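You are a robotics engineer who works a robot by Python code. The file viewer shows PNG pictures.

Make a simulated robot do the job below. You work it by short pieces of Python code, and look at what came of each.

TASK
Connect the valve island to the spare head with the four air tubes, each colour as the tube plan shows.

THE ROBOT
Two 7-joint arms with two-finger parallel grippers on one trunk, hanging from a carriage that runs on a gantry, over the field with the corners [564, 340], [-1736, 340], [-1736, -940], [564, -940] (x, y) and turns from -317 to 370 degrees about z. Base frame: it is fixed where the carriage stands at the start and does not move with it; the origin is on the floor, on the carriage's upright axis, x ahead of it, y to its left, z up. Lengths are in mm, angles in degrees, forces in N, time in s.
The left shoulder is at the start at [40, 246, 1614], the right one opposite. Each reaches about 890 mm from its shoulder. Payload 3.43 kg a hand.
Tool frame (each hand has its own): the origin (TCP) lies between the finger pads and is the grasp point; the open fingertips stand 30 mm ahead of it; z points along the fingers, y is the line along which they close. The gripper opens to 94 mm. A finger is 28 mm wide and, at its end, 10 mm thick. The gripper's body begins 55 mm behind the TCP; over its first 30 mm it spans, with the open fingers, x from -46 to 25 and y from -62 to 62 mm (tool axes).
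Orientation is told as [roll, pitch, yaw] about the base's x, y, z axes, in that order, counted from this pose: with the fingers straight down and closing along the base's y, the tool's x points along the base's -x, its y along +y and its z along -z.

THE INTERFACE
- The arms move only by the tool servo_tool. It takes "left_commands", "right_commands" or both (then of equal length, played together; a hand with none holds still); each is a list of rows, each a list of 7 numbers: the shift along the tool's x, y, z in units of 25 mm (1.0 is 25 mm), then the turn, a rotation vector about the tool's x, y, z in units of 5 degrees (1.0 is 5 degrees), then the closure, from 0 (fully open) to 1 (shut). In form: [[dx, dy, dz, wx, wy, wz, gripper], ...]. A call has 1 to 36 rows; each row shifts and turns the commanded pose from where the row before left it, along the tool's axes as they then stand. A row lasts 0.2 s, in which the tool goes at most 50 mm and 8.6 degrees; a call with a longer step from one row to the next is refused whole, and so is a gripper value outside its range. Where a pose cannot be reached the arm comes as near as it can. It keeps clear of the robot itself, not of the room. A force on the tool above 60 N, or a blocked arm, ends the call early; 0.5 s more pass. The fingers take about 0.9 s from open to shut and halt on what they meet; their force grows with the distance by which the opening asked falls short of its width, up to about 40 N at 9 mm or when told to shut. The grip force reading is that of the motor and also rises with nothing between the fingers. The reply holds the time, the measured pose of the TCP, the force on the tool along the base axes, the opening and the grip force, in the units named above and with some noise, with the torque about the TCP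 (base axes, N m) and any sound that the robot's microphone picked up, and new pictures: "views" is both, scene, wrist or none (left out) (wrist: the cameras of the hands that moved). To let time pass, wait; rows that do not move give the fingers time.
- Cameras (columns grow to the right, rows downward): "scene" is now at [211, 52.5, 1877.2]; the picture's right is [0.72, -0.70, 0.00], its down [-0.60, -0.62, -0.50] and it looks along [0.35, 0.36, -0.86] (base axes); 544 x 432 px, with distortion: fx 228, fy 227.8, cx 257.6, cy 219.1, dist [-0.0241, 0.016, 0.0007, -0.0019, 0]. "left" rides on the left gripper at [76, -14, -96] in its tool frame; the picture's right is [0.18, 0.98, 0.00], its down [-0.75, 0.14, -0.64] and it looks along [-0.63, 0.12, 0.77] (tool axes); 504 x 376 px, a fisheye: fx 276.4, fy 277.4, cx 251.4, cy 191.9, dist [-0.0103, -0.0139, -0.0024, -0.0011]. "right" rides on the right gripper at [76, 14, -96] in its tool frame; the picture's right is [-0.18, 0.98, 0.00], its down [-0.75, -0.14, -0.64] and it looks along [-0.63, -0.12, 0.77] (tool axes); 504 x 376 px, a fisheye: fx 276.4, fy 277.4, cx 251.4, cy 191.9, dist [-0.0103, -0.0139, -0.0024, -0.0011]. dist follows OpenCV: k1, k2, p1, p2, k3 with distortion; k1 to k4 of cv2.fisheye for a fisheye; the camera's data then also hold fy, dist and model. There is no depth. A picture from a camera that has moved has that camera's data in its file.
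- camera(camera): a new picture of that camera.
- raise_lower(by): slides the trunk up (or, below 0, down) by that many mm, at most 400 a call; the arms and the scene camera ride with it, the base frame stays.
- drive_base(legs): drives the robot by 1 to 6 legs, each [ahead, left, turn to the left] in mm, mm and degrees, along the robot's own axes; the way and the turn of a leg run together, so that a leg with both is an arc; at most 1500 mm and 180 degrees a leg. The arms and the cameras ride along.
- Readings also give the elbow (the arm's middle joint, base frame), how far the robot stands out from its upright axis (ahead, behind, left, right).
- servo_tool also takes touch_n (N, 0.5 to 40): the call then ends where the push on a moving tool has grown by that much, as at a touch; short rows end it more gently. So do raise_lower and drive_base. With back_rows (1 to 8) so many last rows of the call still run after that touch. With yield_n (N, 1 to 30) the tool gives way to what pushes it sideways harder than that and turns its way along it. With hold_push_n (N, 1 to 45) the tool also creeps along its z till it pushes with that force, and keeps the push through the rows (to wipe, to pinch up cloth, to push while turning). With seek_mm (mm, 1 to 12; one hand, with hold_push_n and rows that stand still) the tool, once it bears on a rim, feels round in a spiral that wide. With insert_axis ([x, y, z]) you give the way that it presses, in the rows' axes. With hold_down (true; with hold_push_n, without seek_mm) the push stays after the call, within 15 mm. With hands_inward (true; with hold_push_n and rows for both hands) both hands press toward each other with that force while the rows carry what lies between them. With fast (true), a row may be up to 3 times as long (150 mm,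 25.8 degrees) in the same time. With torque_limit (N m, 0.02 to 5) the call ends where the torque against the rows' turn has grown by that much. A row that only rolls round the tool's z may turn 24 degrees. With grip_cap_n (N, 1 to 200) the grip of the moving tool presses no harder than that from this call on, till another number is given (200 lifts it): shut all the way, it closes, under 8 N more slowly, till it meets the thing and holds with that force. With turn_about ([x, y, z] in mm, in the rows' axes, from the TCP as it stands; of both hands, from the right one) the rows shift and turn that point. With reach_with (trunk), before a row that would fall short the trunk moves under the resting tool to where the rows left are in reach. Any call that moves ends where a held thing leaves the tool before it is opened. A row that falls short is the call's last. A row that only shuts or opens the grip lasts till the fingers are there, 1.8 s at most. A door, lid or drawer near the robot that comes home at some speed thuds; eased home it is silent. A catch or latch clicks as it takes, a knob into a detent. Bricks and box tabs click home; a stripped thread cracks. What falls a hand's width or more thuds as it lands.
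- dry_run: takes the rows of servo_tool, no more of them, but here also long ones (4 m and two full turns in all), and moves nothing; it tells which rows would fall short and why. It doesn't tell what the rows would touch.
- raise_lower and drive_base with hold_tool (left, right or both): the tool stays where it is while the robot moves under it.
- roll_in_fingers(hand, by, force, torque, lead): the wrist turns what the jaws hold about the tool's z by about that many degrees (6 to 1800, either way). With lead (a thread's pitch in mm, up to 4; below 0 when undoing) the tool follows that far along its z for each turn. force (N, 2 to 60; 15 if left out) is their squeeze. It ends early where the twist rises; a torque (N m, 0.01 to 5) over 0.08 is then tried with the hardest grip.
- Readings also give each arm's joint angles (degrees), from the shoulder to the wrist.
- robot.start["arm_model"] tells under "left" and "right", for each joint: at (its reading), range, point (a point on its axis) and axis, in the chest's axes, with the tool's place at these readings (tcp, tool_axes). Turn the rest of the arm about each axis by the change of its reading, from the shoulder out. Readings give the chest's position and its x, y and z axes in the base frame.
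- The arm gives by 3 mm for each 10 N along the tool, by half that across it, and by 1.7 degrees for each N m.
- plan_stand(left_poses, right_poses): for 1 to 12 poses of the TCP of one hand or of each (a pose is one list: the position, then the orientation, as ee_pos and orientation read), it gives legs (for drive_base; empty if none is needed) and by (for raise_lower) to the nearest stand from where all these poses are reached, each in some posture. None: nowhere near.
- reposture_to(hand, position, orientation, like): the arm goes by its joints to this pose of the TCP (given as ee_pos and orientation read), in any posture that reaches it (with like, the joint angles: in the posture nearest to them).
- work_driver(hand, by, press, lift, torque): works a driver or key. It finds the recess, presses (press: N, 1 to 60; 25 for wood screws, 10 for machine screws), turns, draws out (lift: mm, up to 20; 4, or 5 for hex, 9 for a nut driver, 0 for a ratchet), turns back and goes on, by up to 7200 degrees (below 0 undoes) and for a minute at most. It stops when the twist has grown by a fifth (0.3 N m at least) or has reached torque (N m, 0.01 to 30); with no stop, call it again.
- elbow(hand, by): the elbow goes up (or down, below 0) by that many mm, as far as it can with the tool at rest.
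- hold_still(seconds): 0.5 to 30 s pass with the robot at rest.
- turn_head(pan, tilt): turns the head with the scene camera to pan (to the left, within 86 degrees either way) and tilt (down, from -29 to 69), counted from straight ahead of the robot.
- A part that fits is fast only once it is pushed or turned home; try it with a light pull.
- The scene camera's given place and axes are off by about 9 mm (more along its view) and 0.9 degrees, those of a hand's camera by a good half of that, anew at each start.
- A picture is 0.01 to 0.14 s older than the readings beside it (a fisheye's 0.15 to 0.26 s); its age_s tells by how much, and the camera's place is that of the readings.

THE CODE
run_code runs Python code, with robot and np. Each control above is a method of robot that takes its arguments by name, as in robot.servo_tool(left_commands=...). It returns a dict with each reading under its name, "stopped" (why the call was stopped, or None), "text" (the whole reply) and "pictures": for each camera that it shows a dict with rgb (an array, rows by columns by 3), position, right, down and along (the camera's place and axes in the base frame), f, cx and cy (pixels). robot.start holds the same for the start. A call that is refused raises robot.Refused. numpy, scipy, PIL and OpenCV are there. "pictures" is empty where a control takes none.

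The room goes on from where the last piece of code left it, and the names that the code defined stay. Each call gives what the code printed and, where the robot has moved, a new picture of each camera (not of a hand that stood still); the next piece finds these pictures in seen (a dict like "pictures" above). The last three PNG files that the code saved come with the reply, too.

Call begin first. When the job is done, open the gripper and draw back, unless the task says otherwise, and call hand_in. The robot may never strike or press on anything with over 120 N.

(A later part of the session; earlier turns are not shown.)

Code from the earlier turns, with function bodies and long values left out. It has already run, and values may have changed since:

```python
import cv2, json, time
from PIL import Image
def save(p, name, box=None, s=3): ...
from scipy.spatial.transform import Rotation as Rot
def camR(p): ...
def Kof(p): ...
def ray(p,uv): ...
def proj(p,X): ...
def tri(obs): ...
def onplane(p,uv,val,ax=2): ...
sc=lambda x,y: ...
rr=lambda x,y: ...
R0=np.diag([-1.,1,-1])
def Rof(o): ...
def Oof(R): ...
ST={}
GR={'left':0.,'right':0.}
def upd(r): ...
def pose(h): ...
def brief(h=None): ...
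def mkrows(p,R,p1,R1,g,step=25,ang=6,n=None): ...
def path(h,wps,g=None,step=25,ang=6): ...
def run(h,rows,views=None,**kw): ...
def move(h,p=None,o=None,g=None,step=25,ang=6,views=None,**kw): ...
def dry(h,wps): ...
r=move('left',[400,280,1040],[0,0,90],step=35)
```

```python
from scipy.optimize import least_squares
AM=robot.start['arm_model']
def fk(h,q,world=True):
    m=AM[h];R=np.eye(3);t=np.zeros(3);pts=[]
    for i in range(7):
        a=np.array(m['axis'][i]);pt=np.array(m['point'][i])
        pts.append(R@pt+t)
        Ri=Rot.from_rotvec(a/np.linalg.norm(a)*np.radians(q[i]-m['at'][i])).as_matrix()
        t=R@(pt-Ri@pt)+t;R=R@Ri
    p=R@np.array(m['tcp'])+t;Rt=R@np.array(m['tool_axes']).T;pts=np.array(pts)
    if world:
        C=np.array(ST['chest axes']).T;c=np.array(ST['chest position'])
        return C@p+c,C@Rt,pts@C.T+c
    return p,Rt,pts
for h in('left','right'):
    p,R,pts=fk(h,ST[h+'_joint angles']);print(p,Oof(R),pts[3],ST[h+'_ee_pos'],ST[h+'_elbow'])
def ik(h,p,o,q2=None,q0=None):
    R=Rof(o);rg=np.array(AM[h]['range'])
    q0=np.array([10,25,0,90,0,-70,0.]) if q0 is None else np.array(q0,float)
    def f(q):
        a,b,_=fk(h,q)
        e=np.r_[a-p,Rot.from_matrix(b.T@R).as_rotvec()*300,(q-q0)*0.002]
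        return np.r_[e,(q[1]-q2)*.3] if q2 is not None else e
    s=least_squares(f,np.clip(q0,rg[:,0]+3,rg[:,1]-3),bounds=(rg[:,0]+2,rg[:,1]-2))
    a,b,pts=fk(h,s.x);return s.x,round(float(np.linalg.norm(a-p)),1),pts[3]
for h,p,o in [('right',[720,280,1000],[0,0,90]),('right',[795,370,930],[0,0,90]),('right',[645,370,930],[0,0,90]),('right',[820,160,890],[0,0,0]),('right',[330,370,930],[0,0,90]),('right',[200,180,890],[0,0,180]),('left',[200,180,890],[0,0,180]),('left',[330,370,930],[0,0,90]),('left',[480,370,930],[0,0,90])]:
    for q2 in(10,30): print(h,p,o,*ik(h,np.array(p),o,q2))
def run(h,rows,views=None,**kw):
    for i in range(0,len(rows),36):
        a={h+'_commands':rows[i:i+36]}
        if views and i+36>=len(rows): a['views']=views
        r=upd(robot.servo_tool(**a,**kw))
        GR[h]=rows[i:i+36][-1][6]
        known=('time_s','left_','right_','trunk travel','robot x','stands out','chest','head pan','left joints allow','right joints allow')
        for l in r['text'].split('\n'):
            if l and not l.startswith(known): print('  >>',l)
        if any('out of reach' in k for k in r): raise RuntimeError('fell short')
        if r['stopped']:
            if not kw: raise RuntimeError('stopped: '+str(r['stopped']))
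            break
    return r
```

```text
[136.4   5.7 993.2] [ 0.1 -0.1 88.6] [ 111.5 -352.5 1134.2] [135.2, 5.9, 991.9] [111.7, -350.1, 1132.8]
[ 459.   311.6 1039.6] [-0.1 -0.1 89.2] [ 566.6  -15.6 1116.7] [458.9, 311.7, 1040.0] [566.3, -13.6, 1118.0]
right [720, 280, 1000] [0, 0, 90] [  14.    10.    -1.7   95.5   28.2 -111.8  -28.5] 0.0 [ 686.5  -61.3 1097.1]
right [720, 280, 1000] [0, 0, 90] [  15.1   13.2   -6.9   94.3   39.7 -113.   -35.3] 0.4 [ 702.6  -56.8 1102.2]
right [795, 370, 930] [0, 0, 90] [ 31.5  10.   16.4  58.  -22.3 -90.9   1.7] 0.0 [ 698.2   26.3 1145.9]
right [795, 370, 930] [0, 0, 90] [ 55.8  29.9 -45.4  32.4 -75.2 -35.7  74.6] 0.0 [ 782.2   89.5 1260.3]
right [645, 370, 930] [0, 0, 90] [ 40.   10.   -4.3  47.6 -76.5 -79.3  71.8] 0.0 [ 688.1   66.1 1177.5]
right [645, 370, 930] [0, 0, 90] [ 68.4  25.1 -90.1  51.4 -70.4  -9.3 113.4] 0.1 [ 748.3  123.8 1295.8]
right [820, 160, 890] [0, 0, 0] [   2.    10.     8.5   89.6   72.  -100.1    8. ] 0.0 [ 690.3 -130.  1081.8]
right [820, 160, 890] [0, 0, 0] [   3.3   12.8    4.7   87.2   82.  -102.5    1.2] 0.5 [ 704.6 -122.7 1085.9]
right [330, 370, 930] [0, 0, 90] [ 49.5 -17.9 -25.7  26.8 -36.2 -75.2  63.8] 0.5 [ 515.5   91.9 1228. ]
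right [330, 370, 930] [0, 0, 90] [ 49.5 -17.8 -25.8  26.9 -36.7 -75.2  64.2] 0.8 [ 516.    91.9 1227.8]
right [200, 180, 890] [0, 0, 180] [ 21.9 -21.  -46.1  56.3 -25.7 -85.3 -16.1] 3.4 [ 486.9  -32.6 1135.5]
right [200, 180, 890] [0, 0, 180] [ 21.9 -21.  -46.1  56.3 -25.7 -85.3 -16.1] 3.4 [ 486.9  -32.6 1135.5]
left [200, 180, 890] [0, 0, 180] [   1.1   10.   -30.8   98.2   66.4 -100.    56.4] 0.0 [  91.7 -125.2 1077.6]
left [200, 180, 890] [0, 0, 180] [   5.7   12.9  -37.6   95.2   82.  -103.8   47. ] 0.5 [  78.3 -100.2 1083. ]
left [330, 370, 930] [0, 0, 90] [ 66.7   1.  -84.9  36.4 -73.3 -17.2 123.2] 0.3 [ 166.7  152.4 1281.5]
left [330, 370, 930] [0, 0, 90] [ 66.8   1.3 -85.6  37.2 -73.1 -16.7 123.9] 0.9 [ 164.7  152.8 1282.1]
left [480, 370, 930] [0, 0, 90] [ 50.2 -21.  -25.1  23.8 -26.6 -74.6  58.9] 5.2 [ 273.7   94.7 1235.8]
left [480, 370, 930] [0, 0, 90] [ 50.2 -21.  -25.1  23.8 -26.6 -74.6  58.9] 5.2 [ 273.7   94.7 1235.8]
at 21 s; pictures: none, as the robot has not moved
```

```python
keep=dict(ST)
for cp in ([540,-60,1480],[540,-20,1520],[540,-100,1440]):
    ST['chest position']=cp;ST['chest axes']=[[0,1,0],[-1,0,0],[0,0,1]]
    print(cp)
    for h,p,o in [('right',[720,280,1000],[0,0,90]),('right',[795,370,930],[0,0,90]),('right',[645,370,930],[0,0,90]),('right',[820,160,890],[0,0,0]),('right',[700,160,890],[0,0,0]),('left',[200,180,890],[0,0,180]),('left',[300,200,1000],[0,0,180]),('left',[330,370,930],[0,0,90]),('left',[480,370,930],[0,0,90])]:
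        print('  ',h,p,o,*ik(h,np.array(p),o,None,[10,15,0,80,0,-85,0]))
ST.update(keep)
```

```text
[540, -60, 1480]
   right [720, 280, 1000] [0, 0, 90] [ -13.4    4.5  -14.   116.4    5.  -102.3    9.8] 0.0 [ 805.4  -69.1 1143.9]
   right [795, 370, 930] [0, 0, 90] [ -0.5  -0.    1.3  92.2  -0.2 -91.6  -1.2] 0.0 [ 786.8    8.1 1140.9]
   right [645, 370, 930] [0, 0, 90] [  3.6  -1.2 -21.3  87.4   7.2 -91.2  14.2] 0.0 [ 767.5   30.1 1144. ]
   right [820, 160, 890] [0, 0, 0] [-28.8 -14.7   7.5 110.9  42.6 -76.5  34.4] 0.0 [ 704.  -151.4 1177.1]
   right [700, 160, 890] [0, 0, 0] [-28.4 -15.  -14.2 106.5  66.4 -68.4  31. ] 0.0 [ 691.2 -148.2 1179.5]
   left [200, 180, 890] [0, 0, 180] [-21.8 -14.7  19.3 107.7  36.  -80.3  30.9] 0.0 [ 369.8 -115.5 1162.5]
   left [300, 200, 1000] [0, 0, 180] [-26.7  14.1 -15.5 127.2  34.3 -99.2  76.3] 0.0 [ 219.4 -141.9 1171.2]
   left [330, 370, 930] [0, 0, 90] [ -0.2   0.1  -5.8  91.8   2.1 -91.6   3.7] 0.0 [ 296.5    9.7 1141.1]
   left [480, 370, 930] [0, 0, 90] [  6.2  -3.1 -27.1  83.7   9.4 -90.6  17.9] 0.0 [ 326.1   43.8 1147.4]
[540, -20, 1520]
   right [720, 280, 1000] [0, 0, 90] [-20.4   6.3 -15.2 115.8   5.6 -94.5  10.8] 0.0 [ 815.2  -69.5 1193. ]
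   right [795, 370, 930] [0, 0, 90] [ -6.5  -0.1   1.6  92.   -1.2 -85.4  -0.4] 0.0 [ 786.5   12.5 1179.8]
   right [645, 370, 930] [0, 0, 90] [ -1.9   0.  -23.   87.1   8.8 -85.3  14.3] 0.0 [ 774.2   37.4 1180.4]
   right [820, 160, 890] [0, 0, 0] [-32.8 -21.   16.9 107.4  20.9 -68.4  44.8] 0.0 [ 673.2 -128.  1235.2]
   right [700, 160, 890] [0, 0, 0] [-35.9 -21.   -5.7 104.   44.3 -60.2  41.8] 0.0 [ 661.9 -139.6 1246.4]
   left [200, 180, 890] [0, 0, 180] [-24.1 -21.   29.3 104.3  16.5 -72.5  39. ] 0.0 [ 401.   -86.3 1215.1]
   left [300, 200, 1000] [0, 0, 180] [-33.1  10.5 -16.1 124.3  44.7 -89.6  64.5] 0.0 [ 240.7 -137.7 1223.3]
   left [330, 370, 930] [0, 0, 90] [ -6.2   0.5  -6.1  91.7   1.9 -85.4   4.2] 0.0 [ 294.2   14.3 1179.9]
   left [480, 370, 930] [0, 0, 90] [  0.9  -1.7 -29.2  83.5  11.4 -85.   17.9] 0.0 [ 318.9   52.7 1182.3]
[540, -100, 1440]
   right [720, 280, 1000] [0, 0, 90] [  -5.6    2.8  -12.9  115.4    4.6 -109.4    8.8] 0.0 [ 796.   -62.7 1099.9]
   right [795, 370, 930] [0, 0, 90] [  6.2   0.2   1.   90.8   0.5 -97.1  -1.6] 0.0 [ 787.8    7.7 1106.6]
   right [645, 370, 930] [0, 0, 90] [  9.8  -2.8 -19.5  86.1   6.1 -96.2  13.6] 0.0 [ 759.3   26.4 1112. ]
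   right [820, 160, 890] [0, 0, 0] [-25.9  -0.   -3.4 114.4  44.7 -87.9  48.4] 0.0 [ 784.2 -180.1 1121.7]
   right [700, 160, 890] [0, 0, 0] [-18.8  12.4 -34.  111.9  54.1 -89.2  71.8] 0.0 [ 841.7 -143.2 1114.8]
   left [200, 180, 890] [0, 0, 180] [-20.3  -3.8   9.7 110.6  39.3 -89.9  40.2] 0.0 [ 310.7 -148.8 1112. ]
   left [300, 200, 1000] [0, 0, 180] [ -18.9   14.   -13.8  128.1   27.8 -108.1   81.1] 0.0 [ 219.  -138.3 1117.5]
   left [330, 370, 930] [0, 0, 90] [  6.5  -0.3  -5.4  90.5   2.2 -97.    3.2] 0.0 [ 298.8    9.1 1106.9]
   left [480, 370, 930] [0, 0, 90] [ 12.1  -4.8 -24.8  82.4   7.8 -95.5  17.4] 0.0 [ 335.5   38.2 1117. ]
at 21 s; pictures: none, as the robot has not moved
```

```python
r=upd(robot.raise_lower(by=170))
c=np.array(ST['chest position'])
for h,sx in(('right',1),('left',-1)):
    tgt=[float(c[0]+sx*255),float(c[1]+370),float(c[2]-470)]
    q,e,el=ik(h,np.array(tgt),[0,0,90],None,[-10,8,0,110,0,-100,0]);print(q,e,el)
    try:
        r=upd(robot.reposture_to(hand=h,position=tgt,orientation=[0,0,90],like=[float(x) for x in q]))
    except robot.Refused as ex: print('refused',ex)
    brief(h)
```

```text
[  -8.9    0.4   -0.4  113.3    1.2 -104.4   -2. ] 0.0 [ 627.4 -192.6 1094.7]
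refused it found no way there; nothing moved
right [459.0, 312.9, 1060.4] [0.0, 0.0, 89.1] F [-0.6, 0.1, -0.2] T [-0.04, -0.01, -0.01] w 94.0 0.1 el [565.2, -16.7, 1136.5] q [22.1, -9.6, -16.0, 89.1, -6.8, -113.1, 24.2]
STOPPED the arm was blocked (arm near the robot's body); the commanded pose is now the measured one
[ -10.9    0.1    2.2  115.1    2.  -104.2   -2.8] 0.0 [ 131.4 -192.6 1095.8]
refused it found no way there; nothing moved
left [136.8, 5.9, 1012.5] [0.0, -0.1, 88.6] F [-0.4, -0.1, 0.0] T [-0.01, -0.01, 0.03] w 93.9 0.1 el [109.6, -348.9, 1155.1] q [-40.1, 3.2, -2.1, 142.6, 5.1, -102.5, -1.3]
STOPPED the arm was blocked (arm near the robot's body); the commanded pose is now the measured one
at 22 s; pictures: scene, right, left
```

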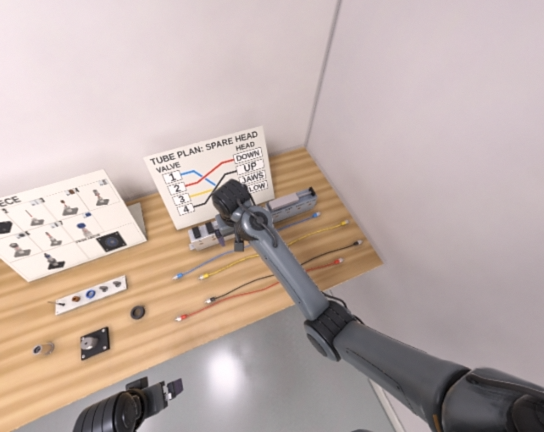

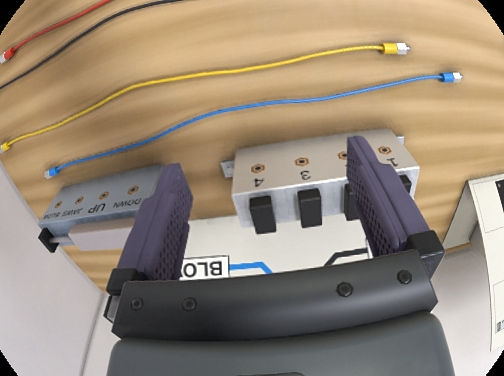

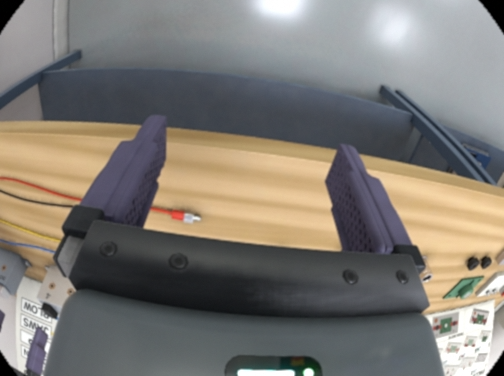

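```python
print(r['text'])
for h in('right','left'):
    p,R=pose(h)
    for d,o in [((0,0,-25),None),((0,0,25),None),((0,25,0),None),((0,-25,0),None),((25,0,0),None),((-25,0,0),None),((0,0,0),[0,-8,89]),((0,0,0),[0,8,89]),((0,0,0),[0,0,97]),((0,0,0),[0,0,81])]:
        print(h,d,o,end=' : ');dry(h,[(p+d,o)])
```

```text
time_s: 22.3
left_ee_pos: [136.8, 5.9, 1012.5]
left_orientation: [0.0, -0.1, 88.6]
left_wrist_force: [-0.4, -0.1, 0.0]
left_wrist_torque: [-0.01, -0.01, 0.03]
left_gripper_width: 93.9
left_finger_force: 0.1
left_joint angles: [-40.1, 3.2, -2.1, 142.6, 5.1, -102.5, -1.3]
left_elbow: [109.6, -348.9, 1155.1]
right_ee_pos: [459.0, 312.9, 1060.4]
right_orientation: [0.0, 0.0, 89.1]
right_wrist_force: [-0.6, 0.1, -0.2]
right_wrist_torque: [-0.04, -0.01, -0.01]
right_gripper_width: 94.0
right_finger_force: 0.1
right_joint angles: [22.1, -9.6, -16.0, 89.1, -6.8, -113.1, 24.2]
right_elbow: [565.2, -16.7, 1136.5]
trunk travel left (down, up): [-586.0, 195.0]
robot x, y, heading: [378.4, -205.6, 88.8]
stands out: [570.0, 221.0, 315.0, 312.0]
chest position: [379.0, -205.0, 1434.3]
chest axes: [[0.0236, 0.9997, 0.0003], [-0.9997, 0.0236, 0.0001], [0.0001, -0.0003, 1.0]]
head pan, tilt: [-20.0, 61.9]
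stops so far: 1
stopped: the arm was blocked (arm near the robot's body); the commanded pose is now the measured one
right (0, 0, -25) None : every row is in reach
right (0, 0, 25) None : right hand would fall short: row 1 (row 1: the arm would meet the robot's body; short by 26.0 mm and 0.0 degrees; another posture of the arm reaches the last pose; with reach_with the robot looks for a place from which the rows are in reach)
right (0, 25, 0) None : every row is in reach
right (0, -25, 0) None : every row is in reach
right (25, 0, 0) None : every row is in reach
right (-25, 0, 0) None : every row is in reach
right (0, 0, 0) [0, -8, 89] : every row is in reach
right (0, 0, 0) [0, 8, 89] : right hand would fall short: row 1 (row 1: joint 6 at its end (1 is at the shoulder); short by 0.0 mm and 8.0 degrees; another posture of the arm reaches the last pose; with reach_with the robot looks for a place from which the rows are in reach)
right (0, 0, 0) [0, 0, 97] : right hand would fall short: row 1 (row 1: the arm would meet the robot's body; short by 0.0 mm and 8.0 degrees; another posture of the arm reaches the last pose; with reach_with the robot looks for a place from which the rows are in reach)
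right (0, 0, 0) [0, 0, 81] : every row is in reach
left (0, 0, -25) None : every row is in reach
left (0, 0, 25) None : left hand would fall short: row 1 (row 1: the arm would meet the robot's body; short by 23.0 mm and 0.0 degrees; the last pose is in reach with the trunk moved by 50.0 mm; with reach_with the robot looks for a place from which the rows are in reach)
left (0, 25, 0) None : left hand would fall short: row 1 (row 1: the arm would meet the robot's body; short by 22.0 mm and 0.0 degrees; another posture of the arm reaches the last pose; with reach_with the robot looks for a place from which the rows are in reach)
left (0, -25, 0) None : left hand would fall short: row 1 (row 1: joint 4 at its end (1 is at the shoulder); short by 15.0 mm and 0.0 degrees; another posture of the arm reaches the last pose; with reach_with the robot looks for a place from which the rows are in reach)
left (25, 0, 0) None : every row is in reach
left (-25, 0, 0) None : left hand would fall short: row 1 (row 1: the arm would meet the robot's body; short by 9.0 mm and 0.0 degrees; another posture of the arm reaches the last pose; with reach_with the robot looks for a place from which the rows are in reach)
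left (0, 0, 0) [0, -8, 89] : left hand would fall short: row 1 (row 1: joint 4 at its end (1 is at the shoulder); short by 0.0 mm and 3.0 degrees; another posture of the arm reaches the last pose; with reach_with the robot looks for a place from which the rows are in reach)
left (0, 0, 0) [0, 8, 89] : left hand would fall short: row 1 (row 1: the arm would meet the robot's body; short by 0.0 mm and 8.0 degrees; another posture of the arm reaches the last pose; with reach_with the robot looks for a place from which the rows are in reach)
left (0, 0, 0) [0, 0, 97] : every row is in reach
left (0, 0, 0) [0, 0, 81] : every row is in reach
at 22 s; pictures: scene
```

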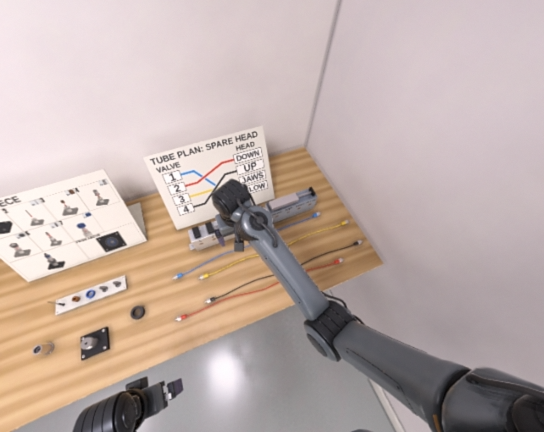

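```python
for h in('right','left'):
    p,R=pose(h);move(h,p+[0,0,-25])
r=upd(robot.raise_lower(by=100,hold_tool='both'));brief();print(ST['chest position'])
r=upd(robot.raise_lower(by=60));brief();print(ST['chest position'])
```

```text
>> stops so far: 1
  >> stops so far: 1
left [136.5, 5.4, 986.3] [0.0, -0.1, 88.6] F [0.5, -0.2, -0.8] T [-0.01, 0.02, -0.01] w 93.9 0.0 el [125.0, -351.6, 1251.4] q [-39.3, 0.2, -1.5, 123.1, 7.2, -83.7, -5.9]
right [459.9, 309.1, 1035.4] [-0.1, 0.1, 89.1] F [-0.3, -0.2, -0.8] T [0.0, 0.0, 0.01] w 94.0 0.1 el [577.0, -32.1, 1224.8] q [19.1, -7.0, -17.9, 74.9, -6.1, -95.3, 24.7]
[378.6, -205.4, 1530.5]
left [134.9, 5.1, 1047.6] [0.0, -0.1, 88.6] F [-0.4, -1.3, 0.0] T [-0.02, -0.02, 0.01] w 93.9 0.0 el [131.1, -349.0, 1311.9] q [-39.3, -0.1, -0.7, 122.6, 4.0, -83.3, -3.5]
right [460.5, 310.3, 1095.2] [-0.1, 0.1, 89.1] F [0.4, -0.1, 0.3] T [0.02, 0.0, 0.02] w 94.0 0.1 el [577.2, -30.1, 1285.9] q [19.1, -6.9, -18.0, 74.5, -5.8, -94.8, 24.5]
[377.7, -204.8, 1593.4]
at 27 s; pictures: scene, right, left
```

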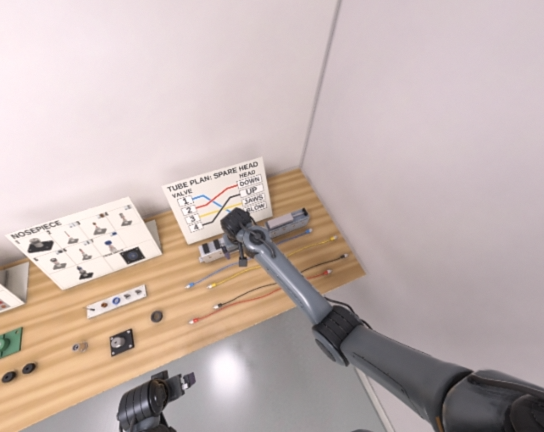

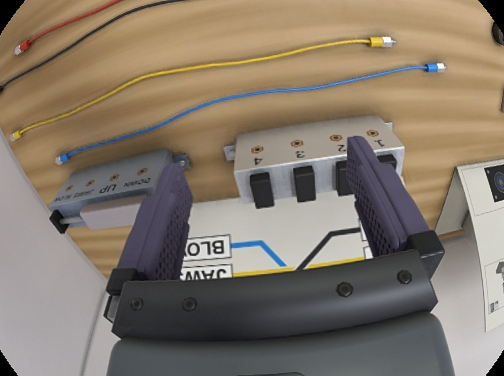

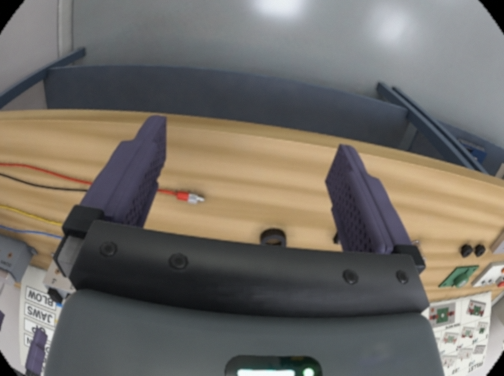

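```python
def run(h,rows,views=None,**kw):
    for i in range(0,len(rows),36):
        a={h+'_commands':rows[i:i+36]}
        if views and i+36>=len(rows): a['views']=views
        r=upd(robot.servo_tool(**a,**kw))
        GR[h]=rows[i:i+36][-1][6]
        known=('time_s','left_','right_','trunk travel','robot x','stands out','chest','head pan','left joints allow','right joints allow','stops so far')
        for l in r['text'].split('\n'):
            if l and not l.startswith(known): print('  >>',l)
        if any('out of reach' in k for k in r): raise RuntimeError('fell short')
        if r['stopped']:
            if not kw: raise RuntimeError('stopped: '+str(r['stopped']))
            break
    return r
move('right',[600,140,1080],[0,0,90],step=35)
move('left',[170,140,1080],[0,0,90],step=35)
brief()
r=upd(robot.drive_base(legs=[[158,-148,0],[0,0,1.2]]));print(r['stopped'],ST['robot x, y, heading'],ST['stands out'])
r=upd(robot.raise_lower(by=-65));print(r['stopped'],ST['chest position'])
r=upd(robot.turn_head(pan=0,tilt=69))
brief()
```

```text
left [170.4, 141.2, 1080.2] [0.1, 0.3, 89.7] F [0.2, -0.5, 0.9] T [0.0, 0.03, -0.03] w 93.9 0.1 el [118.8, -216.8, 1255.2] q [-14.8, 2.7, -7.4, 112.2, 5.6, -97.4, 3.4]
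right [598.0, 140.8, 1080.4] [0.1, -0.2, 90.1] F [0.2, -0.5, -0.1] T [0.04, 0.0, 0.0] w 94.0 0.1 el [619.4, -220.8, 1260.9] q [-13.8, -0.7, -2.7, 110.9, -10.3, -97.1, 11.2]
None [527.8, -50.4, 89.7] [397.0, 94.0, 312.0, 304.0]
None [528.5, -51.6, 1528.3]
left [314.5, 291.3, 1017.1] [0.0, 0.3, 91.4] F [0.6, 0.6, -0.5] T [0.02, 0.0, 0.0] w 93.9 0.0 el [272.4, -68.7, 1192.4] q [-14.9, 2.7, -7.3, 112.2, 5.7, -97.4, 3.7]
right [741.2, 298.0, 1016.5] [0.0, -0.3, 91.3] F [-0.3, 0.3, 0.0] T [0.02, 0.03, 0.03] w 94.0 0.0 el [770.8, -61.2, 1191.0] q [-13.8, -0.7, -2.7, 110.9, -10.1, -97.1, 11.0]
at 35 s; pictures: scene, right, left
```

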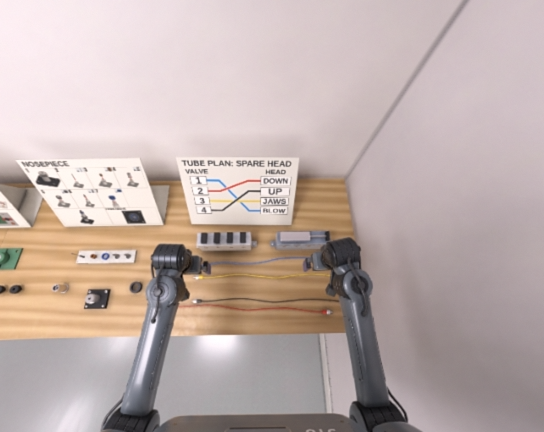

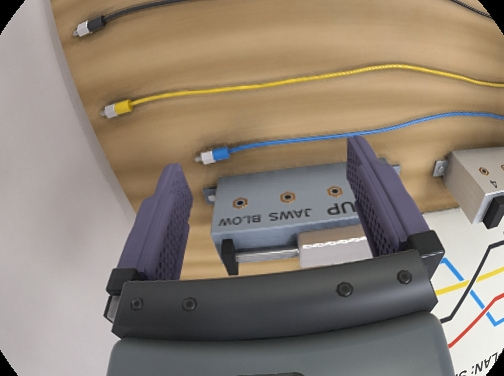

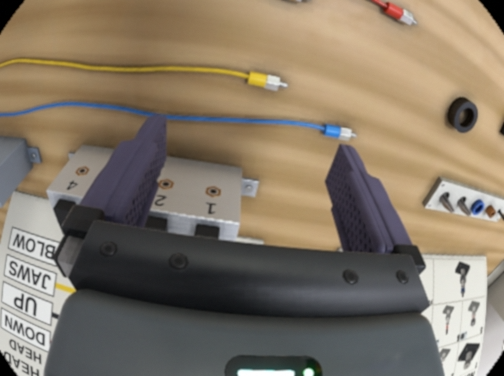

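```python
def look(h):
    r=upd(robot.hold_still(seconds=0.5))
    c=robot.camera(camera=h)['pictures'][h]
    c=dict(c);c['tp'],c['tR']=pose(h);c['h']=h
    return c
V={'left':[],'right':[]}
L=[([0,290,1000],[0,0,90]),([0,320,950],[0,0,90]),([0,260,940],[0,0,90]),([40,300,970],[0,0,125]),([-40,300,970],[0,0,55]),([0,300,960],[0,-20,90]),([0,280,970],[18,-8,90]),([0,280,970],[-18,-8,90]),([50,330,960],[0,0,90]),([-50,330,960],[0,0,90]),([0,250,930],[0,-30,90]),([0,290,1000],[0,0,90])]
for h,x0 in(('right',720),('left',405)):
    if h=='left': move('right',[780,220,1010],[0,0,90])
    for p,o in L:
        try:
            move(h,np.array(p)+[x0,0,0],o)
        except RuntimeError as ex: print(h,p,o,ex)
        V[h].append(look(h))
    brief(h)
def sheet(vs,name,cols=4,s=1):
    ims=[v['rgb'] if isinstance(v,dict) else v for v in vs]
    while len(ims)%cols: ims.append(np.zeros_like(ims[0]))
    save(np.vstack([np.hstack(ims[i:i+cols]) for i in range(0,len(ims),cols)]),name,s=s)
sheet(V['right'],'a.png');sheet(V['left'],'b.png')
```

```text
>> the right forearm leant on something, up to 29 N
  >> stopped in row 1 (right hand): the arm was blocked (forearm on something outside); the commanded pose is now the measured one
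right [0, 280, 970] [18, -8, 90] stopped: stopped in row 1 (right hand): the arm was blocked (forearm on something outside); the commanded pose is now the measured one
  >> the right forearm leant on something, up to 40 N
  >> stopped in row 2 (right hand): the arm was blocked; the commanded pose is now the measured one
right [0, 280, 970] [-18, -8, 90] stopped: stopped in row 2 (right hand): the arm was blocked; the commanded pose is now the measured one
  >> the right forearm leant on something, up to 48 N
  >> stopped in row 5 (right hand): the arm was blocked (forearm on something outside); the commanded pose is now the measured one
right [0, 250, 930] [0, -30, 90] stopped: stopped in row 5 (right hand): the arm was blocked (forearm on something outside); the commanded pose is now the measured one
  >> the right forearm leant on something, up to 14 N
right [722.3, 287.5, 999.9] [-0.1, 0.2, 90.0] F [0.0, 0.6, -0.7] T [0.0, -0.02, 0.0] w 94.0 0.1 el [766.9, -69.9, 1192.1] q [-14.3, -1.0, -3.4, 108.8, -22.0, -95.1, 24.8]
left [406.3, 293.0, 998.3] [0.2, 0.3, 90.0] F [-0.9, 0.2, 0.2] T [0.01, -0.04, -0.04] w 93.9 0.0 el [295.5, -41.2, 1189.1] q [-10.4, -0.9, -11.7, 104.6, -31.8, -95.9, 43.2]
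at 84 s; pictures: scene, right, left
```

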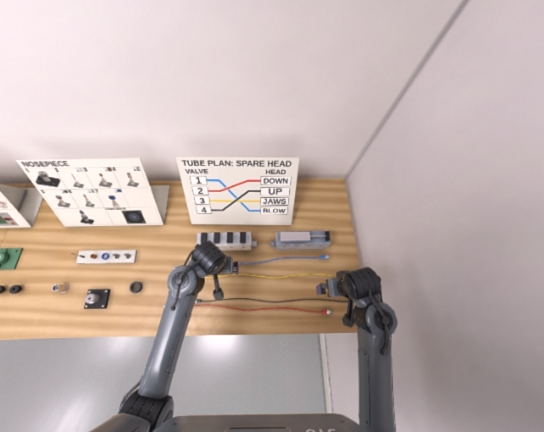

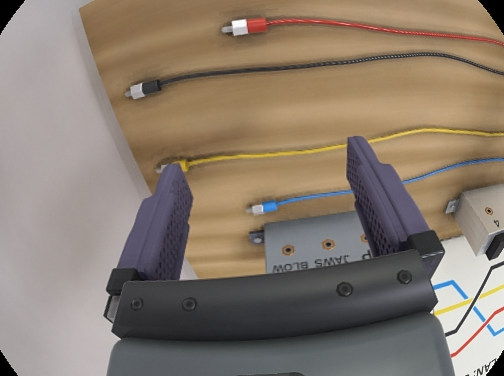

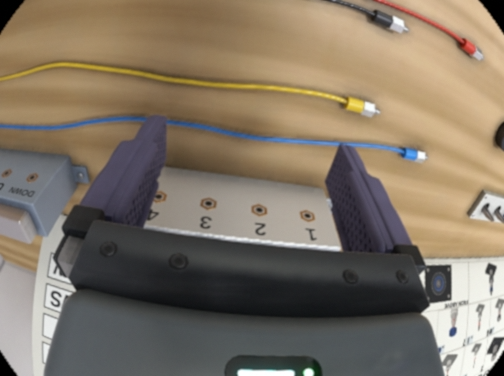

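```python
for i,v in enumerate(V['right']): print(i,v['tp'],Oof(v['tR']))
for i,v in enumerate(V['left']): print(i,v['tp'],Oof(v['tR']))
sheet(V['right'],'a.png',cols=3);sheet(V['left'],'b.png',cols=3)
# where could the elbow be for the poses at which it stopped?
for i in (5,6,7,10):
    v=V['right'][i]
    for q2 in (0,15,30,45): print(i,*ik('right',v['tp'],Oof(v['tR']),q2,[-10,q2,-10,100,0,-70,0]))
```

```text
0 [721.9 291.4 997.6] [ 0.   0.2 90.1]
1 [717.1 318.7 951.4] [-0.1 -0.2 89.9]
2 [721.5 260.7 939.6] [-0.1 -0.2 89.9]
3 [760.9 299.4 969.3] [  0.7   0.1 124.8]
4 [679.1 298.5 969.3] [ 0.1 -0.5 55.4]
5 [719.3 302.  960.7] [ -0.4 -19.7  89.9]
6 [719.9 302.4 960.1] [ -0.2 -19.7  89.6]
7 [716.9 296.3 961.9] [ -1.9 -18.1  89.5]
8 [768.6 332.  962.3] [ 0.  -0.1 90. ]
9 [672.  329.3 957.5] [ 0.  -0.1 90. ]
10 [697.3 280.6 941.7] [  0.6 -19.1  89.9]
11 [722.3 287.5 999.9] [-0.1  0.2 90. ]
0 [403.7 289.1 998.6] [-0.1  0.1 89.9]
1 [406.9 320.9 951. ] [-0.2 -0.1 90. ]
2 [404.1 257.  939.6] [ 0.2 -0.2 90. ]
3 [445.9 302.  971. ] [  0.   -0.1 124.9]
4 [364.2 300.6 968.6] [-0.3 -0.1 55.5]
5 [405.7 298.8 959.2] [  0.3 -19.7  89.7]
6 [404.  279.2 970.6] [18.  -8.  89.8]
7 [405.  279.7 969.4] [-17.9  -8.3  89.9]
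8 [454.  331.1 961.1] [-0.1 -0.1 90.1]
9 [354.  328.6 962.1] [-0.3  0.  90.1]
10 [405.7 252.2 928.7] [  0.1 -30.   89.9]
11 [406.3 293.  998.3] [ 0.2  0.3 90. ]
5 [-21.8   0.  -13.4 106.5  21.6 -64.3  -9.6] 0.0 [ 769.9 -110.9 1202.5]
5 [-18.6  15.  -21.4 107.    6.2 -66.4  20.2] 0.0 [ 853.8  -91.1 1206.1]
5 [ -9.8  30.  -32.6 106.8 -13.6 -65.8  55.2] 0.0 [ 932.1  -39.1 1226.5]
5 [ 17.4  45.  -64.9 105.9 -31.2 -59.6  99.3] 0.0 [ 997.1   76.5 1284.6]
6 [-21.8   0.  -13.1 106.4  20.8 -64.2  -8.8] 0.0 [ 770.  -110.8 1202.5]
6 [-18.6  15.  -21.1 106.9   5.4 -66.3  20.9] 0.0 [ 854.   -91.  1206.1]
6 [ -9.8  30.  -32.5 106.7 -13.9 -65.5  55.6] 0.0 [ 932.2  -39.1 1226.5]
6 [ 17.1  45.  -64.5 105.8 -31.  -59.4  99.1] 0.0 [ 997.2   75.3 1284.2]
7 [-21.    0.  -16.5 106.3  31.  -65.7 -15.4] 0.0 [ 768.3 -106.6 1201.3]
7 [-18.   15.  -24.1 107.2  13.  -69.1  16.2] 0.0 [ 852.5  -88.4 1205.2]
7 [ -8.8  30.  -33.9 107.1 -14.8 -68.9  57.7] 0.0 [ 931.6  -34.6 1225.9]
7 [ 28.   44.8 -76.2 105.5 -39.7 -59.2 114.8] 0.0 [ 995.2  115.4 1300.9]
10 [-23.8   0.  -16.2 104.7  21.7 -61.   -7.3] 0.0 [ 768.4 -122.6 1206.3]
10 [-19.6  15.  -25.8 105.1  10.4 -63.6  19.7] 0.0 [ 851.7  -97.9 1207.3]
10 [ -9.7  30.  -38.8 105.2  -6.1 -64.   53. ] 0.0 [ 929.8  -40.8 1225.4]
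10 [ 27.7  44.  -82.4 104.3 -26.9 -57.9 107.8] 0.0 [ 991.   113.2 1295.7]
at 84 s; pictures: a.png, b.png
```

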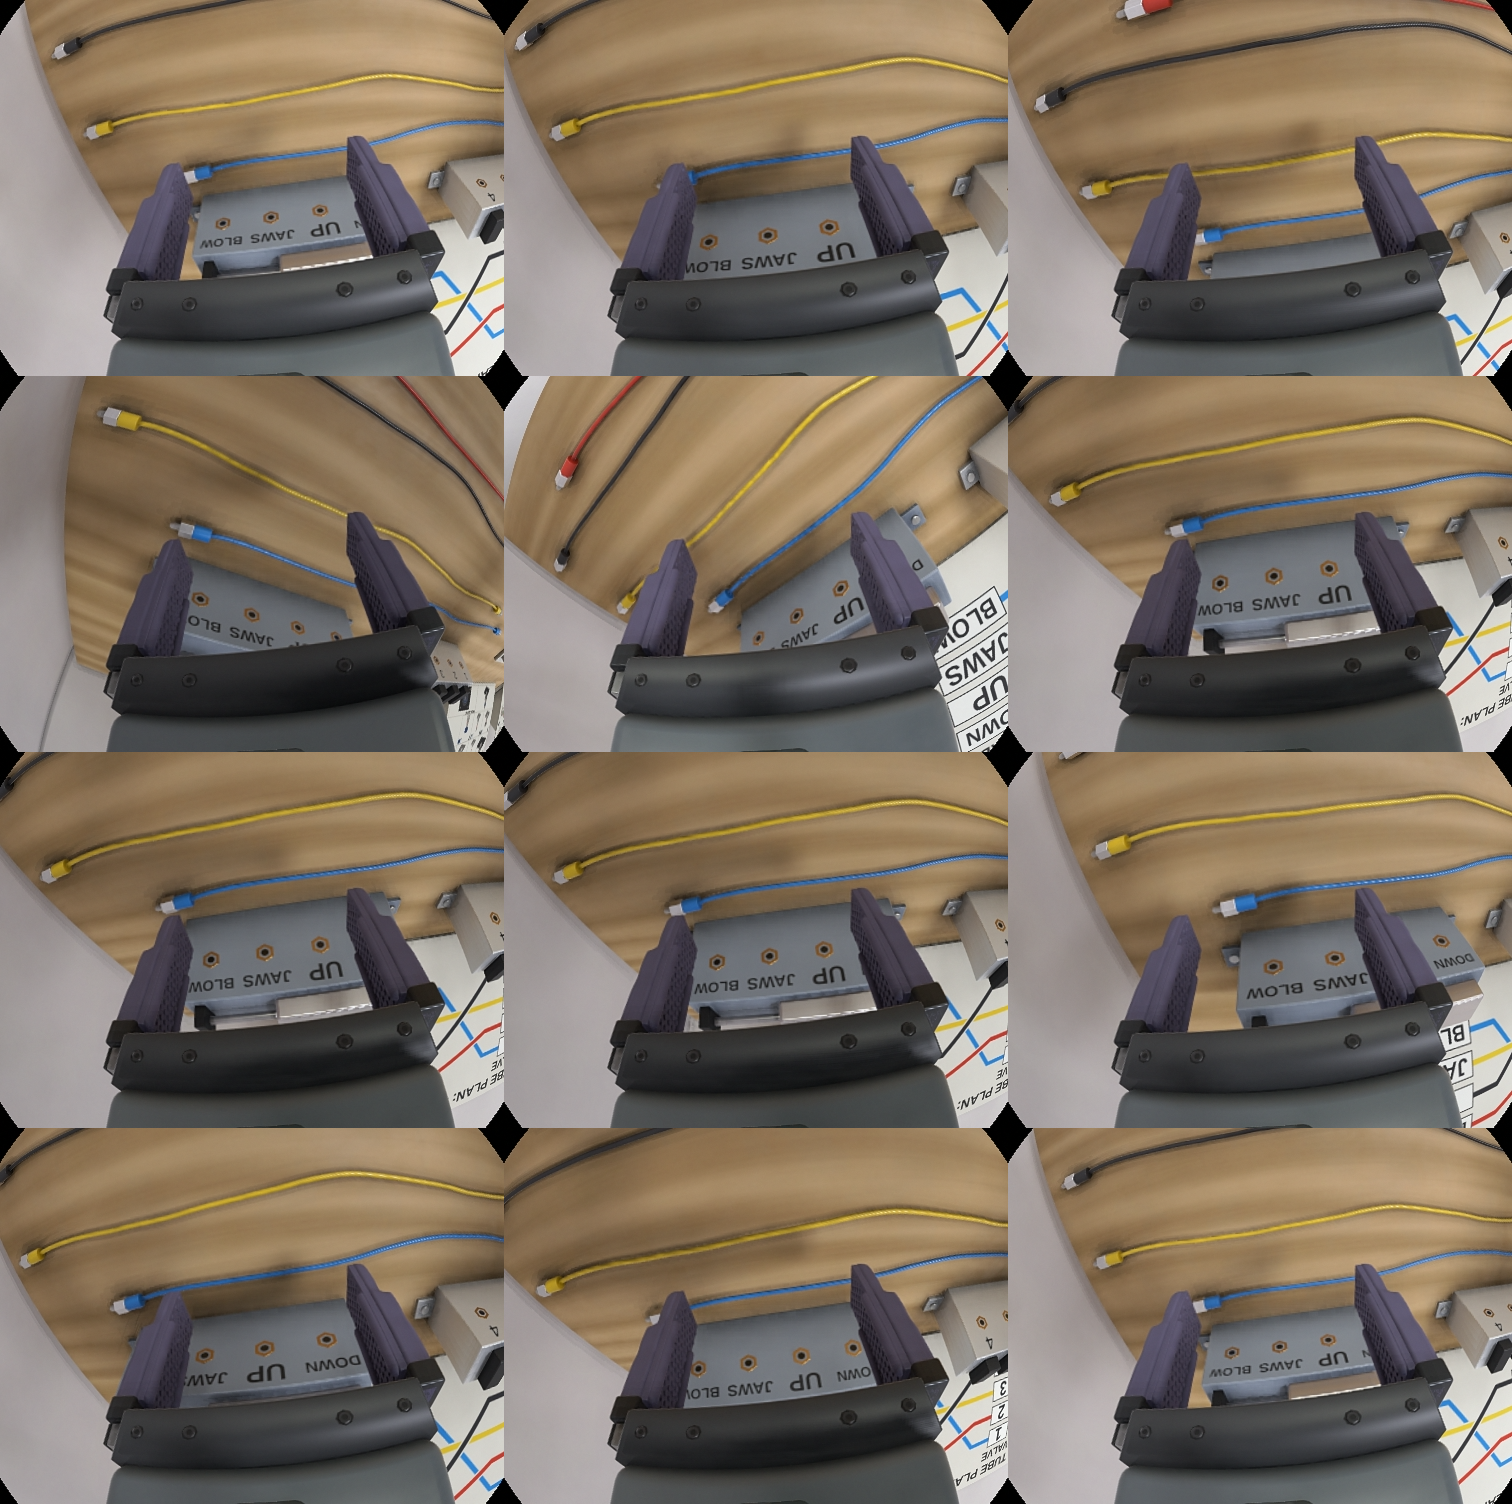

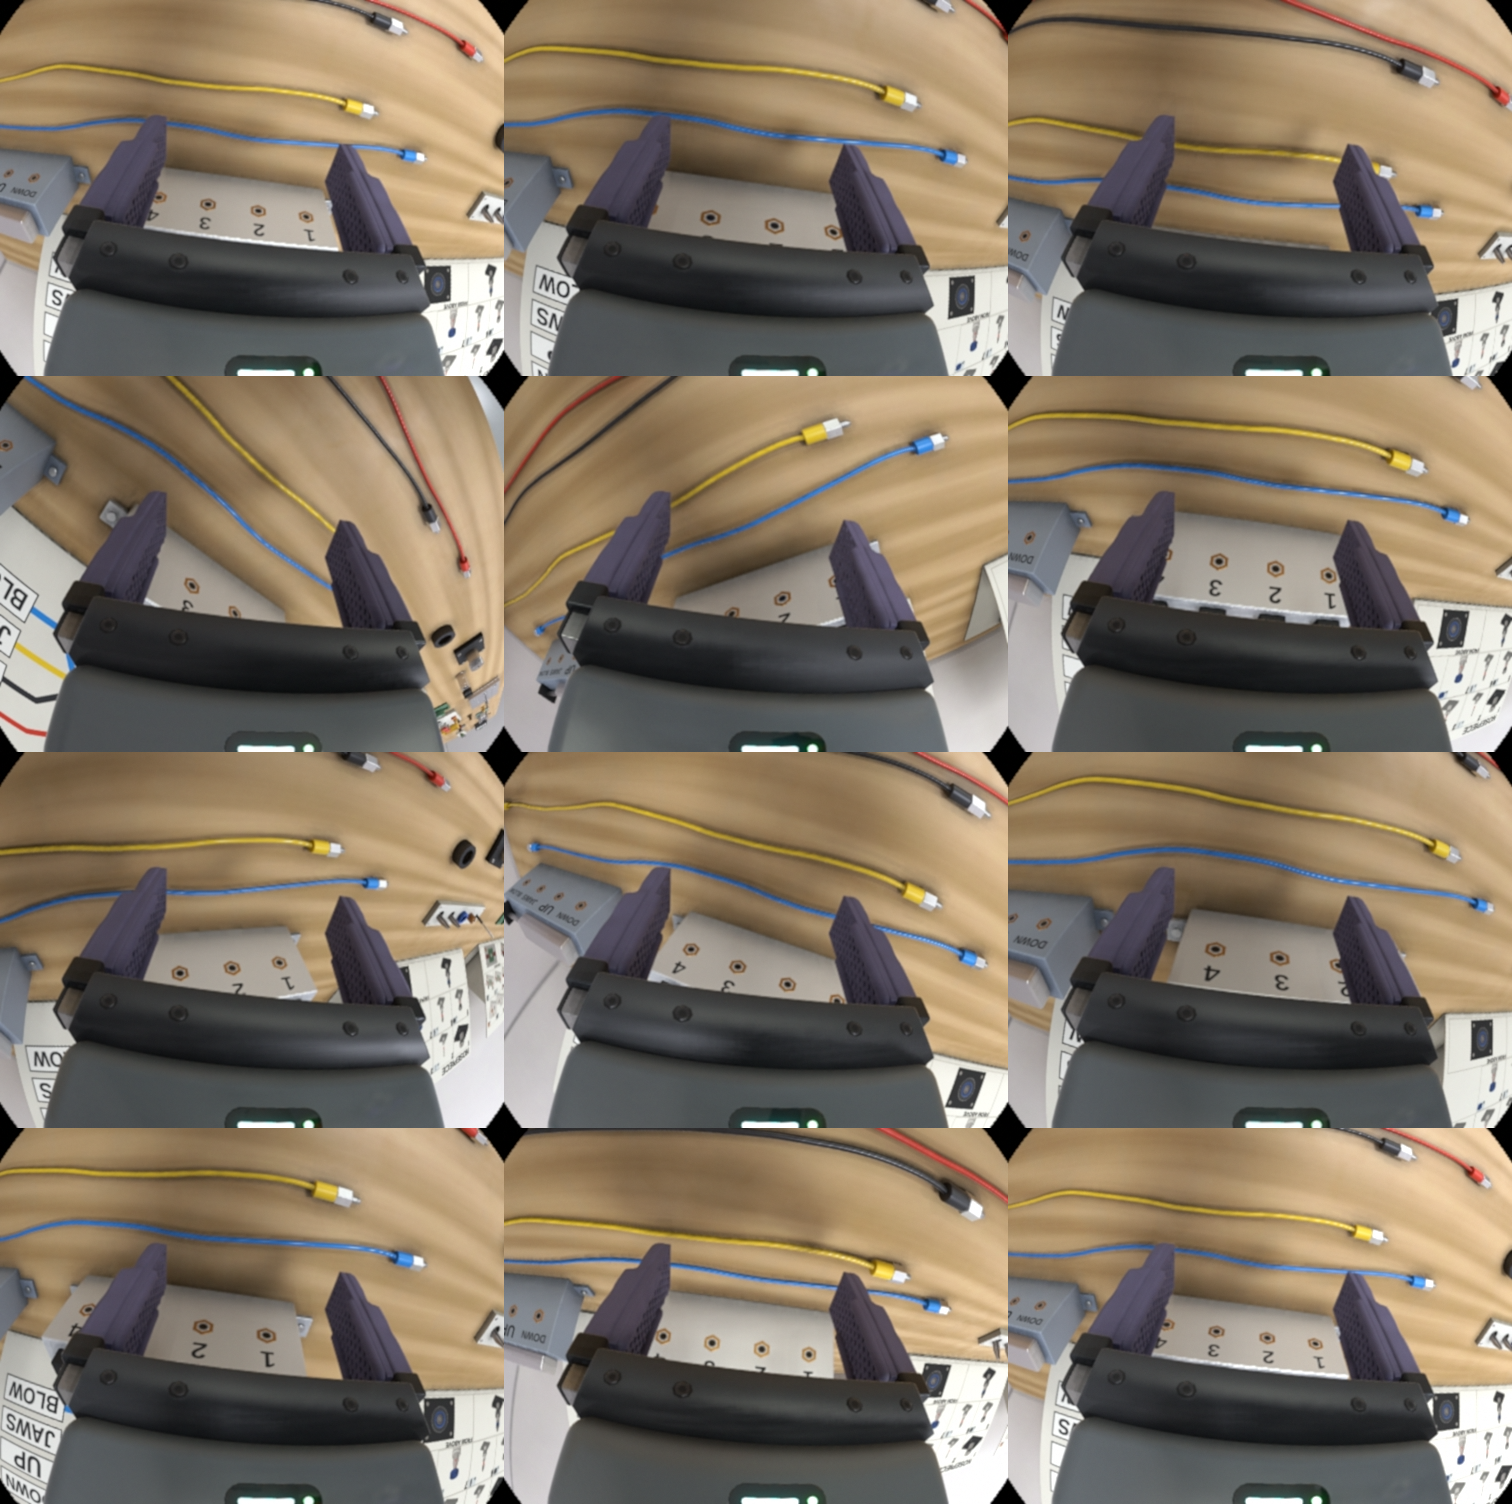

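```python
# first get the right arm well away from the wall: drive left (hands are 130 mm above the bench, in front of the blocks)
r=upd(robot.drive_base(legs=[[0,190,0]]));print(r['stopped'],ST['robot x, y, heading'],ST['stands out']);brief()
def orange(im):
    f=im.astype(float);return (f[...,0]-f[...,2])/(f.sum(2)/3+10)
def ringc(v,uv,rad=9):
    im=v['rgb'];O=cv2.resize(orange(im),None,fx=4,fy=4,interpolation=cv2.INTER_CUBIC);G=cv2.resize(im.astype(float).mean(2),None,fx=4,fy=4,interpolation=cv2.INTER_CUBIC)
    c=(np.array(uv)+.5)*4-.5
    yy,xx=np.mgrid[:O.shape[0],:O.shape[1]]
    for it in range(4):
        x0,y0=int(c[0]),int(c[1]);s=(slice(max(0,y0-60),y0+60),slice(max(0,x0-60),x0+60))
        m=np.hypot(xx[s]-c[0],yy[s]-c[1])<rad*4
        if m.sum()<50: return None
        o=O[s];b=(o>(np.percentile(o[m],20)+np.percentile(o[m],97))/2)&m
        if b.sum()<20: return None
        hull=cv2.convexHull(np.stack([xx[s][b],yy[s][b]],1).astype(np.int32));M=cv2.moments(hull)
        if M['m00']==0: return None
        c=np.array([M['m10'],M['m01']])/M['m00']
    return (c+.5)/4-.5
W,H=504,376
def sh(i,x,y): return (x-(i%3)*W,y-(i//3)*H)
man={'right':{0:{'B':(222,223),'J':(270,217),'U':(320,210),'4':(481,183)},1:{'B':(709,242),'J':(767,235),'U':(828,227)},3:{'B':(200,598),'J':(252,614),'U':(297,627)},4:{'B':(758,638),'J':(796,616),'U':(840,588)},5:{'B':(1220,583),'J':(1274,576),'U':(1329,569),'4':(1502,542)},6:{'B':(210,959),'J':(264,952),'U':(320,944),'4':(494,918)},7:{'B':(716,962),'J':(769,956),'U':(824,949)},8:{'B':(1273,966),'J':(1334,957),'D':(1442,941)},9:{'J':(204,1355),'U':(264,1348),'D':(326,1339),'4':(481,1312)},10:{'J':(748,1363),'U':(801,1355),'4':(982,1322)},11:{'B':(1232,1352),'J':(1280,1347),'U':(1328,1340),'4':(1490,1312)}},
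'left':{0:{'3':(208,204),'2':(258,210),'1':(306,216),'D':(34,177)},1:{'3':(710,217),'2':(774,225)},3:{'3':(192,585)},4:{'2':(782,598)},5:{'3':(1218,561),'2':(1276,568),'1':(1328,575)},6:{'3':(180,973),'2':(232,968),'1':(279,963)},7:{'4':(691,948),'3':(737,966),'2':(787,984)},8:{'4':(1215,949),'3':(1279,957),'D':(1044,921)},9:{'2':(203,1326),'1':(265,1335)},10:{'4':(663,1336),'3':(711,1342),'2':(761,1349),'1':(808,1354),'D':(539,1315)},11:{'3':(1216,1331),'2':(1266,1337),'1':(1314,1343),'D':(1041,1305)}}}
OBS=[]
for h in man:
    for i,d in man[h].items():
        for k,xy in d.items():
            uv=sh(i,*xy);c=ringc(V[h][i],uv,10 if not(h=='left' and k=='D') else 8)
            if c is None or np.linalg.norm(c-uv)>2: print('odd',h,i,k,uv,c);c=np.array(uv,float)
            OBS.append((h,i,k,c))
for k in '1234DUJB':
    for h in man:
        o=[(V[a][i],c) for a,i,kk,c in OBS if kk==k and a==h]
        if len(o)>2: print(k,h,*tri(o))
```

```text
None [340.9, -52.7, 90.1] [400.0, 148.0, 304.0, 314.0]
left [215.5, 292.9, 998.3] [0.2, 0.3, 89.9] F [-0.3, 0.9, -0.2] T [0.04, 0.0, 0.0] w 93.9 0.1 el [105.4, -40.1, 1187.9] q [-10.3, -0.9, -11.8, 104.6, -31.8, -95.8, 43.3]
right [591.6, 221.0, 1011.3] [-0.1, 0.2, 89.9] F [-0.1, 0.2, -0.1] T [0.0, 0.01, 0.01] w 94.0 0.1 el [555.7, -132.8, 1213.5] q [-26.1, -6.1, 9.0, 120.1, -24.4, -93.8, 13.4]
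odd left 8 D (36, 169) [ 35.5 171.6]
1 left [332.5 389.8 906.5] [0.3, 0.7, 0.5, 0.7, 0.7, 0.4]
2 left [380.7 389.2 907.1] [0.6, 0.9, 0.7, 1.2, 0.7, 1.9, 0.2, 0.7, 1.0]
3 left [428.2 389.5 907.2] [0.7, 0.9, 1.0, 1.5, 0.7, 1.7, 0.9, 0.4, 1.2]
4 right [481.6 396.1 915.5] [0.3, 0.9, 0.3, 0.5, 1.4, 0.6]
4 left [476.1 388.9 907.2] [0.5, 0.4, 0.7]
D left [627.9 390.  908.2] [1.2, 2.4, 0.1, 1.7]
U right [677.1 390.  919. ] [0.9, 0.6, 3.3, 2.9, 1.4, 1.0, 0.5, 3.2, 2.1, 1.4]
J right [722.2 391.8 917.4] [0.5, 0.6, 4.2, 2.7, 1.3, 0.6, 0.8, 3.2, 3.5, 1.6, 1.0]
B right [766.8 389.6 919.1] [0.6, 1.7, 3.6, 1.7, 1.0, 1.3, 0.3, 2.7, 1.2]
at 86 s; pictures: scene, right, left
```

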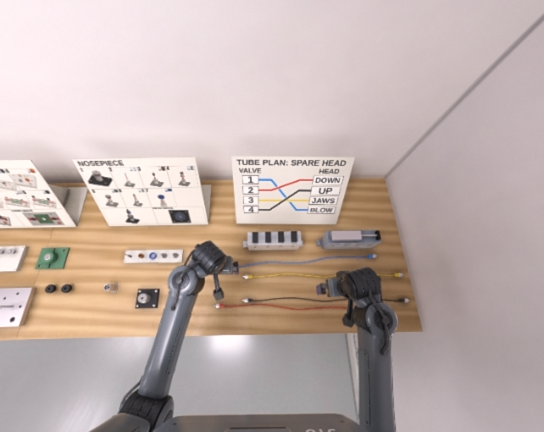

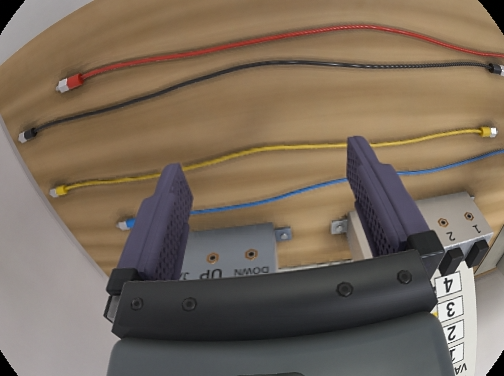

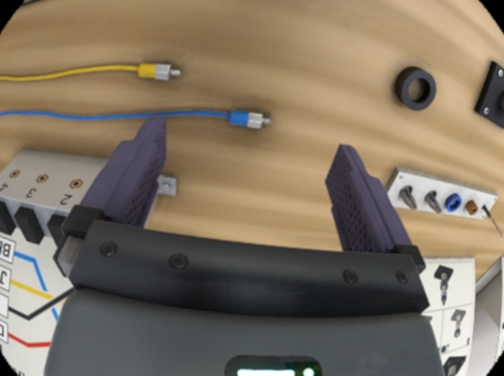

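```python
def corr(v,x):
    # x: 3 shifts (tool axes, mm), 3 turns (camera axes, deg)
    w=dict(v);Rc=camR(v)@Rot.from_rotvec(np.radians(x[3:6])).as_matrix()
    w['position']=np.array(v['position'])+v['tR']@x[:3];w['right'],w['down'],w['along']=Rc.T
    return w
names=list('1234DUJB')
X0=np.array([[333,390,912],[381,390,912],[429,390,912],[477,390,912],[630,390,912],[676,390,912],[722,390,912],[768,390,912]],float)
def res(x,obs):
    c={'left':x[:6],'right':x[6:12]};P=x[12:36].reshape(8,3);e=[]
    for h,i,k,uv in obs: e+=list((proj(corr(V[h][i],c[h]),P[names.index(k)])[0]-uv)/0.6)
    for h in c: e+=list(c[h][:3]/4)+list(c[h][3:]/0.5)
    return np.array(e)
s=least_squares(res,np.r_[np.zeros(12),X0.ravel()],args=(OBS,),loss='soft_l1')
np.set_printoptions(precision=2)
print(s.x[:6],s.x[6:12]);print(s.x[12:].reshape(8,3));print(np.sqrt(np.diag(np.linalg.inv(s.jac.T@s.jac)))[:12])
e=res(s.x,OBS)[:2*len(OBS)].reshape(-1,2)*.6;print('rms',np.sqrt((e**2).mean()))
for o,ee in zip(OBS,e):
    if np.linalg.norm(ee)>1.2: print(o[:3],ee)
CAL={'left':s.x[:6],'right':s.x[6:12]};PORT=dict(zip(names,s.x[12:].reshape(8,3)))
def draw(v,pts,name,box=None,s=4,col=(0,255,0)):
    im=v['rgb'];box=box or (0,0,im.shape[1],im.shape[0])
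    box=(max(0,box[0]),max(0,box[1]),box[2],box[3])
    im=cv2.resize(im[box[1]:box[3],box[0]:box[2]],None,fx=s,fy=s,interpolation=cv2.INTER_CUBIC).copy()
    if len(pts):
        for u in proj(v,pts): cv2.drawMarker(im,tuple(int(round(a)) for a in (u-box[:2]+.5)*s-.5),col,cv2.MARKER_CROSS,9,1)
    if name: Image.fromarray(im).save(name)
    return im
for h,n in(('left','a.png'),('right','b.png')):
    v=corr(V[h][2],CAL[h]);pts=[v['tp']+v['tR']@np.array([x,y,z]) for x in(-14,0,14) for y in(-47,47) for z in (30,0)]
    draw(v,pts,n,(100,90,420,300))
```

```text
[ 0.79 -0.58 -3.44  0.21 -0.32  0.41] [13.06 -5.31 -0.88  0.37 -0.05  0.08]
[[334.13 390.38 907.68]
 [382.58 390.02 907.95]
 [430.39 390.09 908.07]
 [478.63 389.85 907.83]
 [633.24 389.03 907.9 ]
 [680.98 389.2  907.25]
 [728.57 388.66 907.33]
 [776.01 388.02 907.66]]
[1.28 1.3  1.41 0.3  0.25 0.24 1.02 1.18 1.22 0.26 0.23 0.17]
rms 0.5905263963760438
('right', 5, 'U') [ 1.13 -0.53]
('right', 6, 'B') [-0.25  1.47]
('right', 10, 'J') [0.85 0.87]
('left', 0, 'D') [ 0.48 -1.32]
('left', 1, '3') [ 1.06 -0.58]
('left', 4, '2') [0.81 1.13]
('left', 5, '3') [-1.61 -0.69]
('left', 5, '2') [-1.69 -0.85]
('left', 5, '1') [-1.06 -0.69]
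('left', 7, '3') [0.7 1. ]
('left', 8, 'D') [0.2  1.81]
('left', 11, 'D') [-0.6  -1.55]
at 86 s; pictures: a.png, b.png
```

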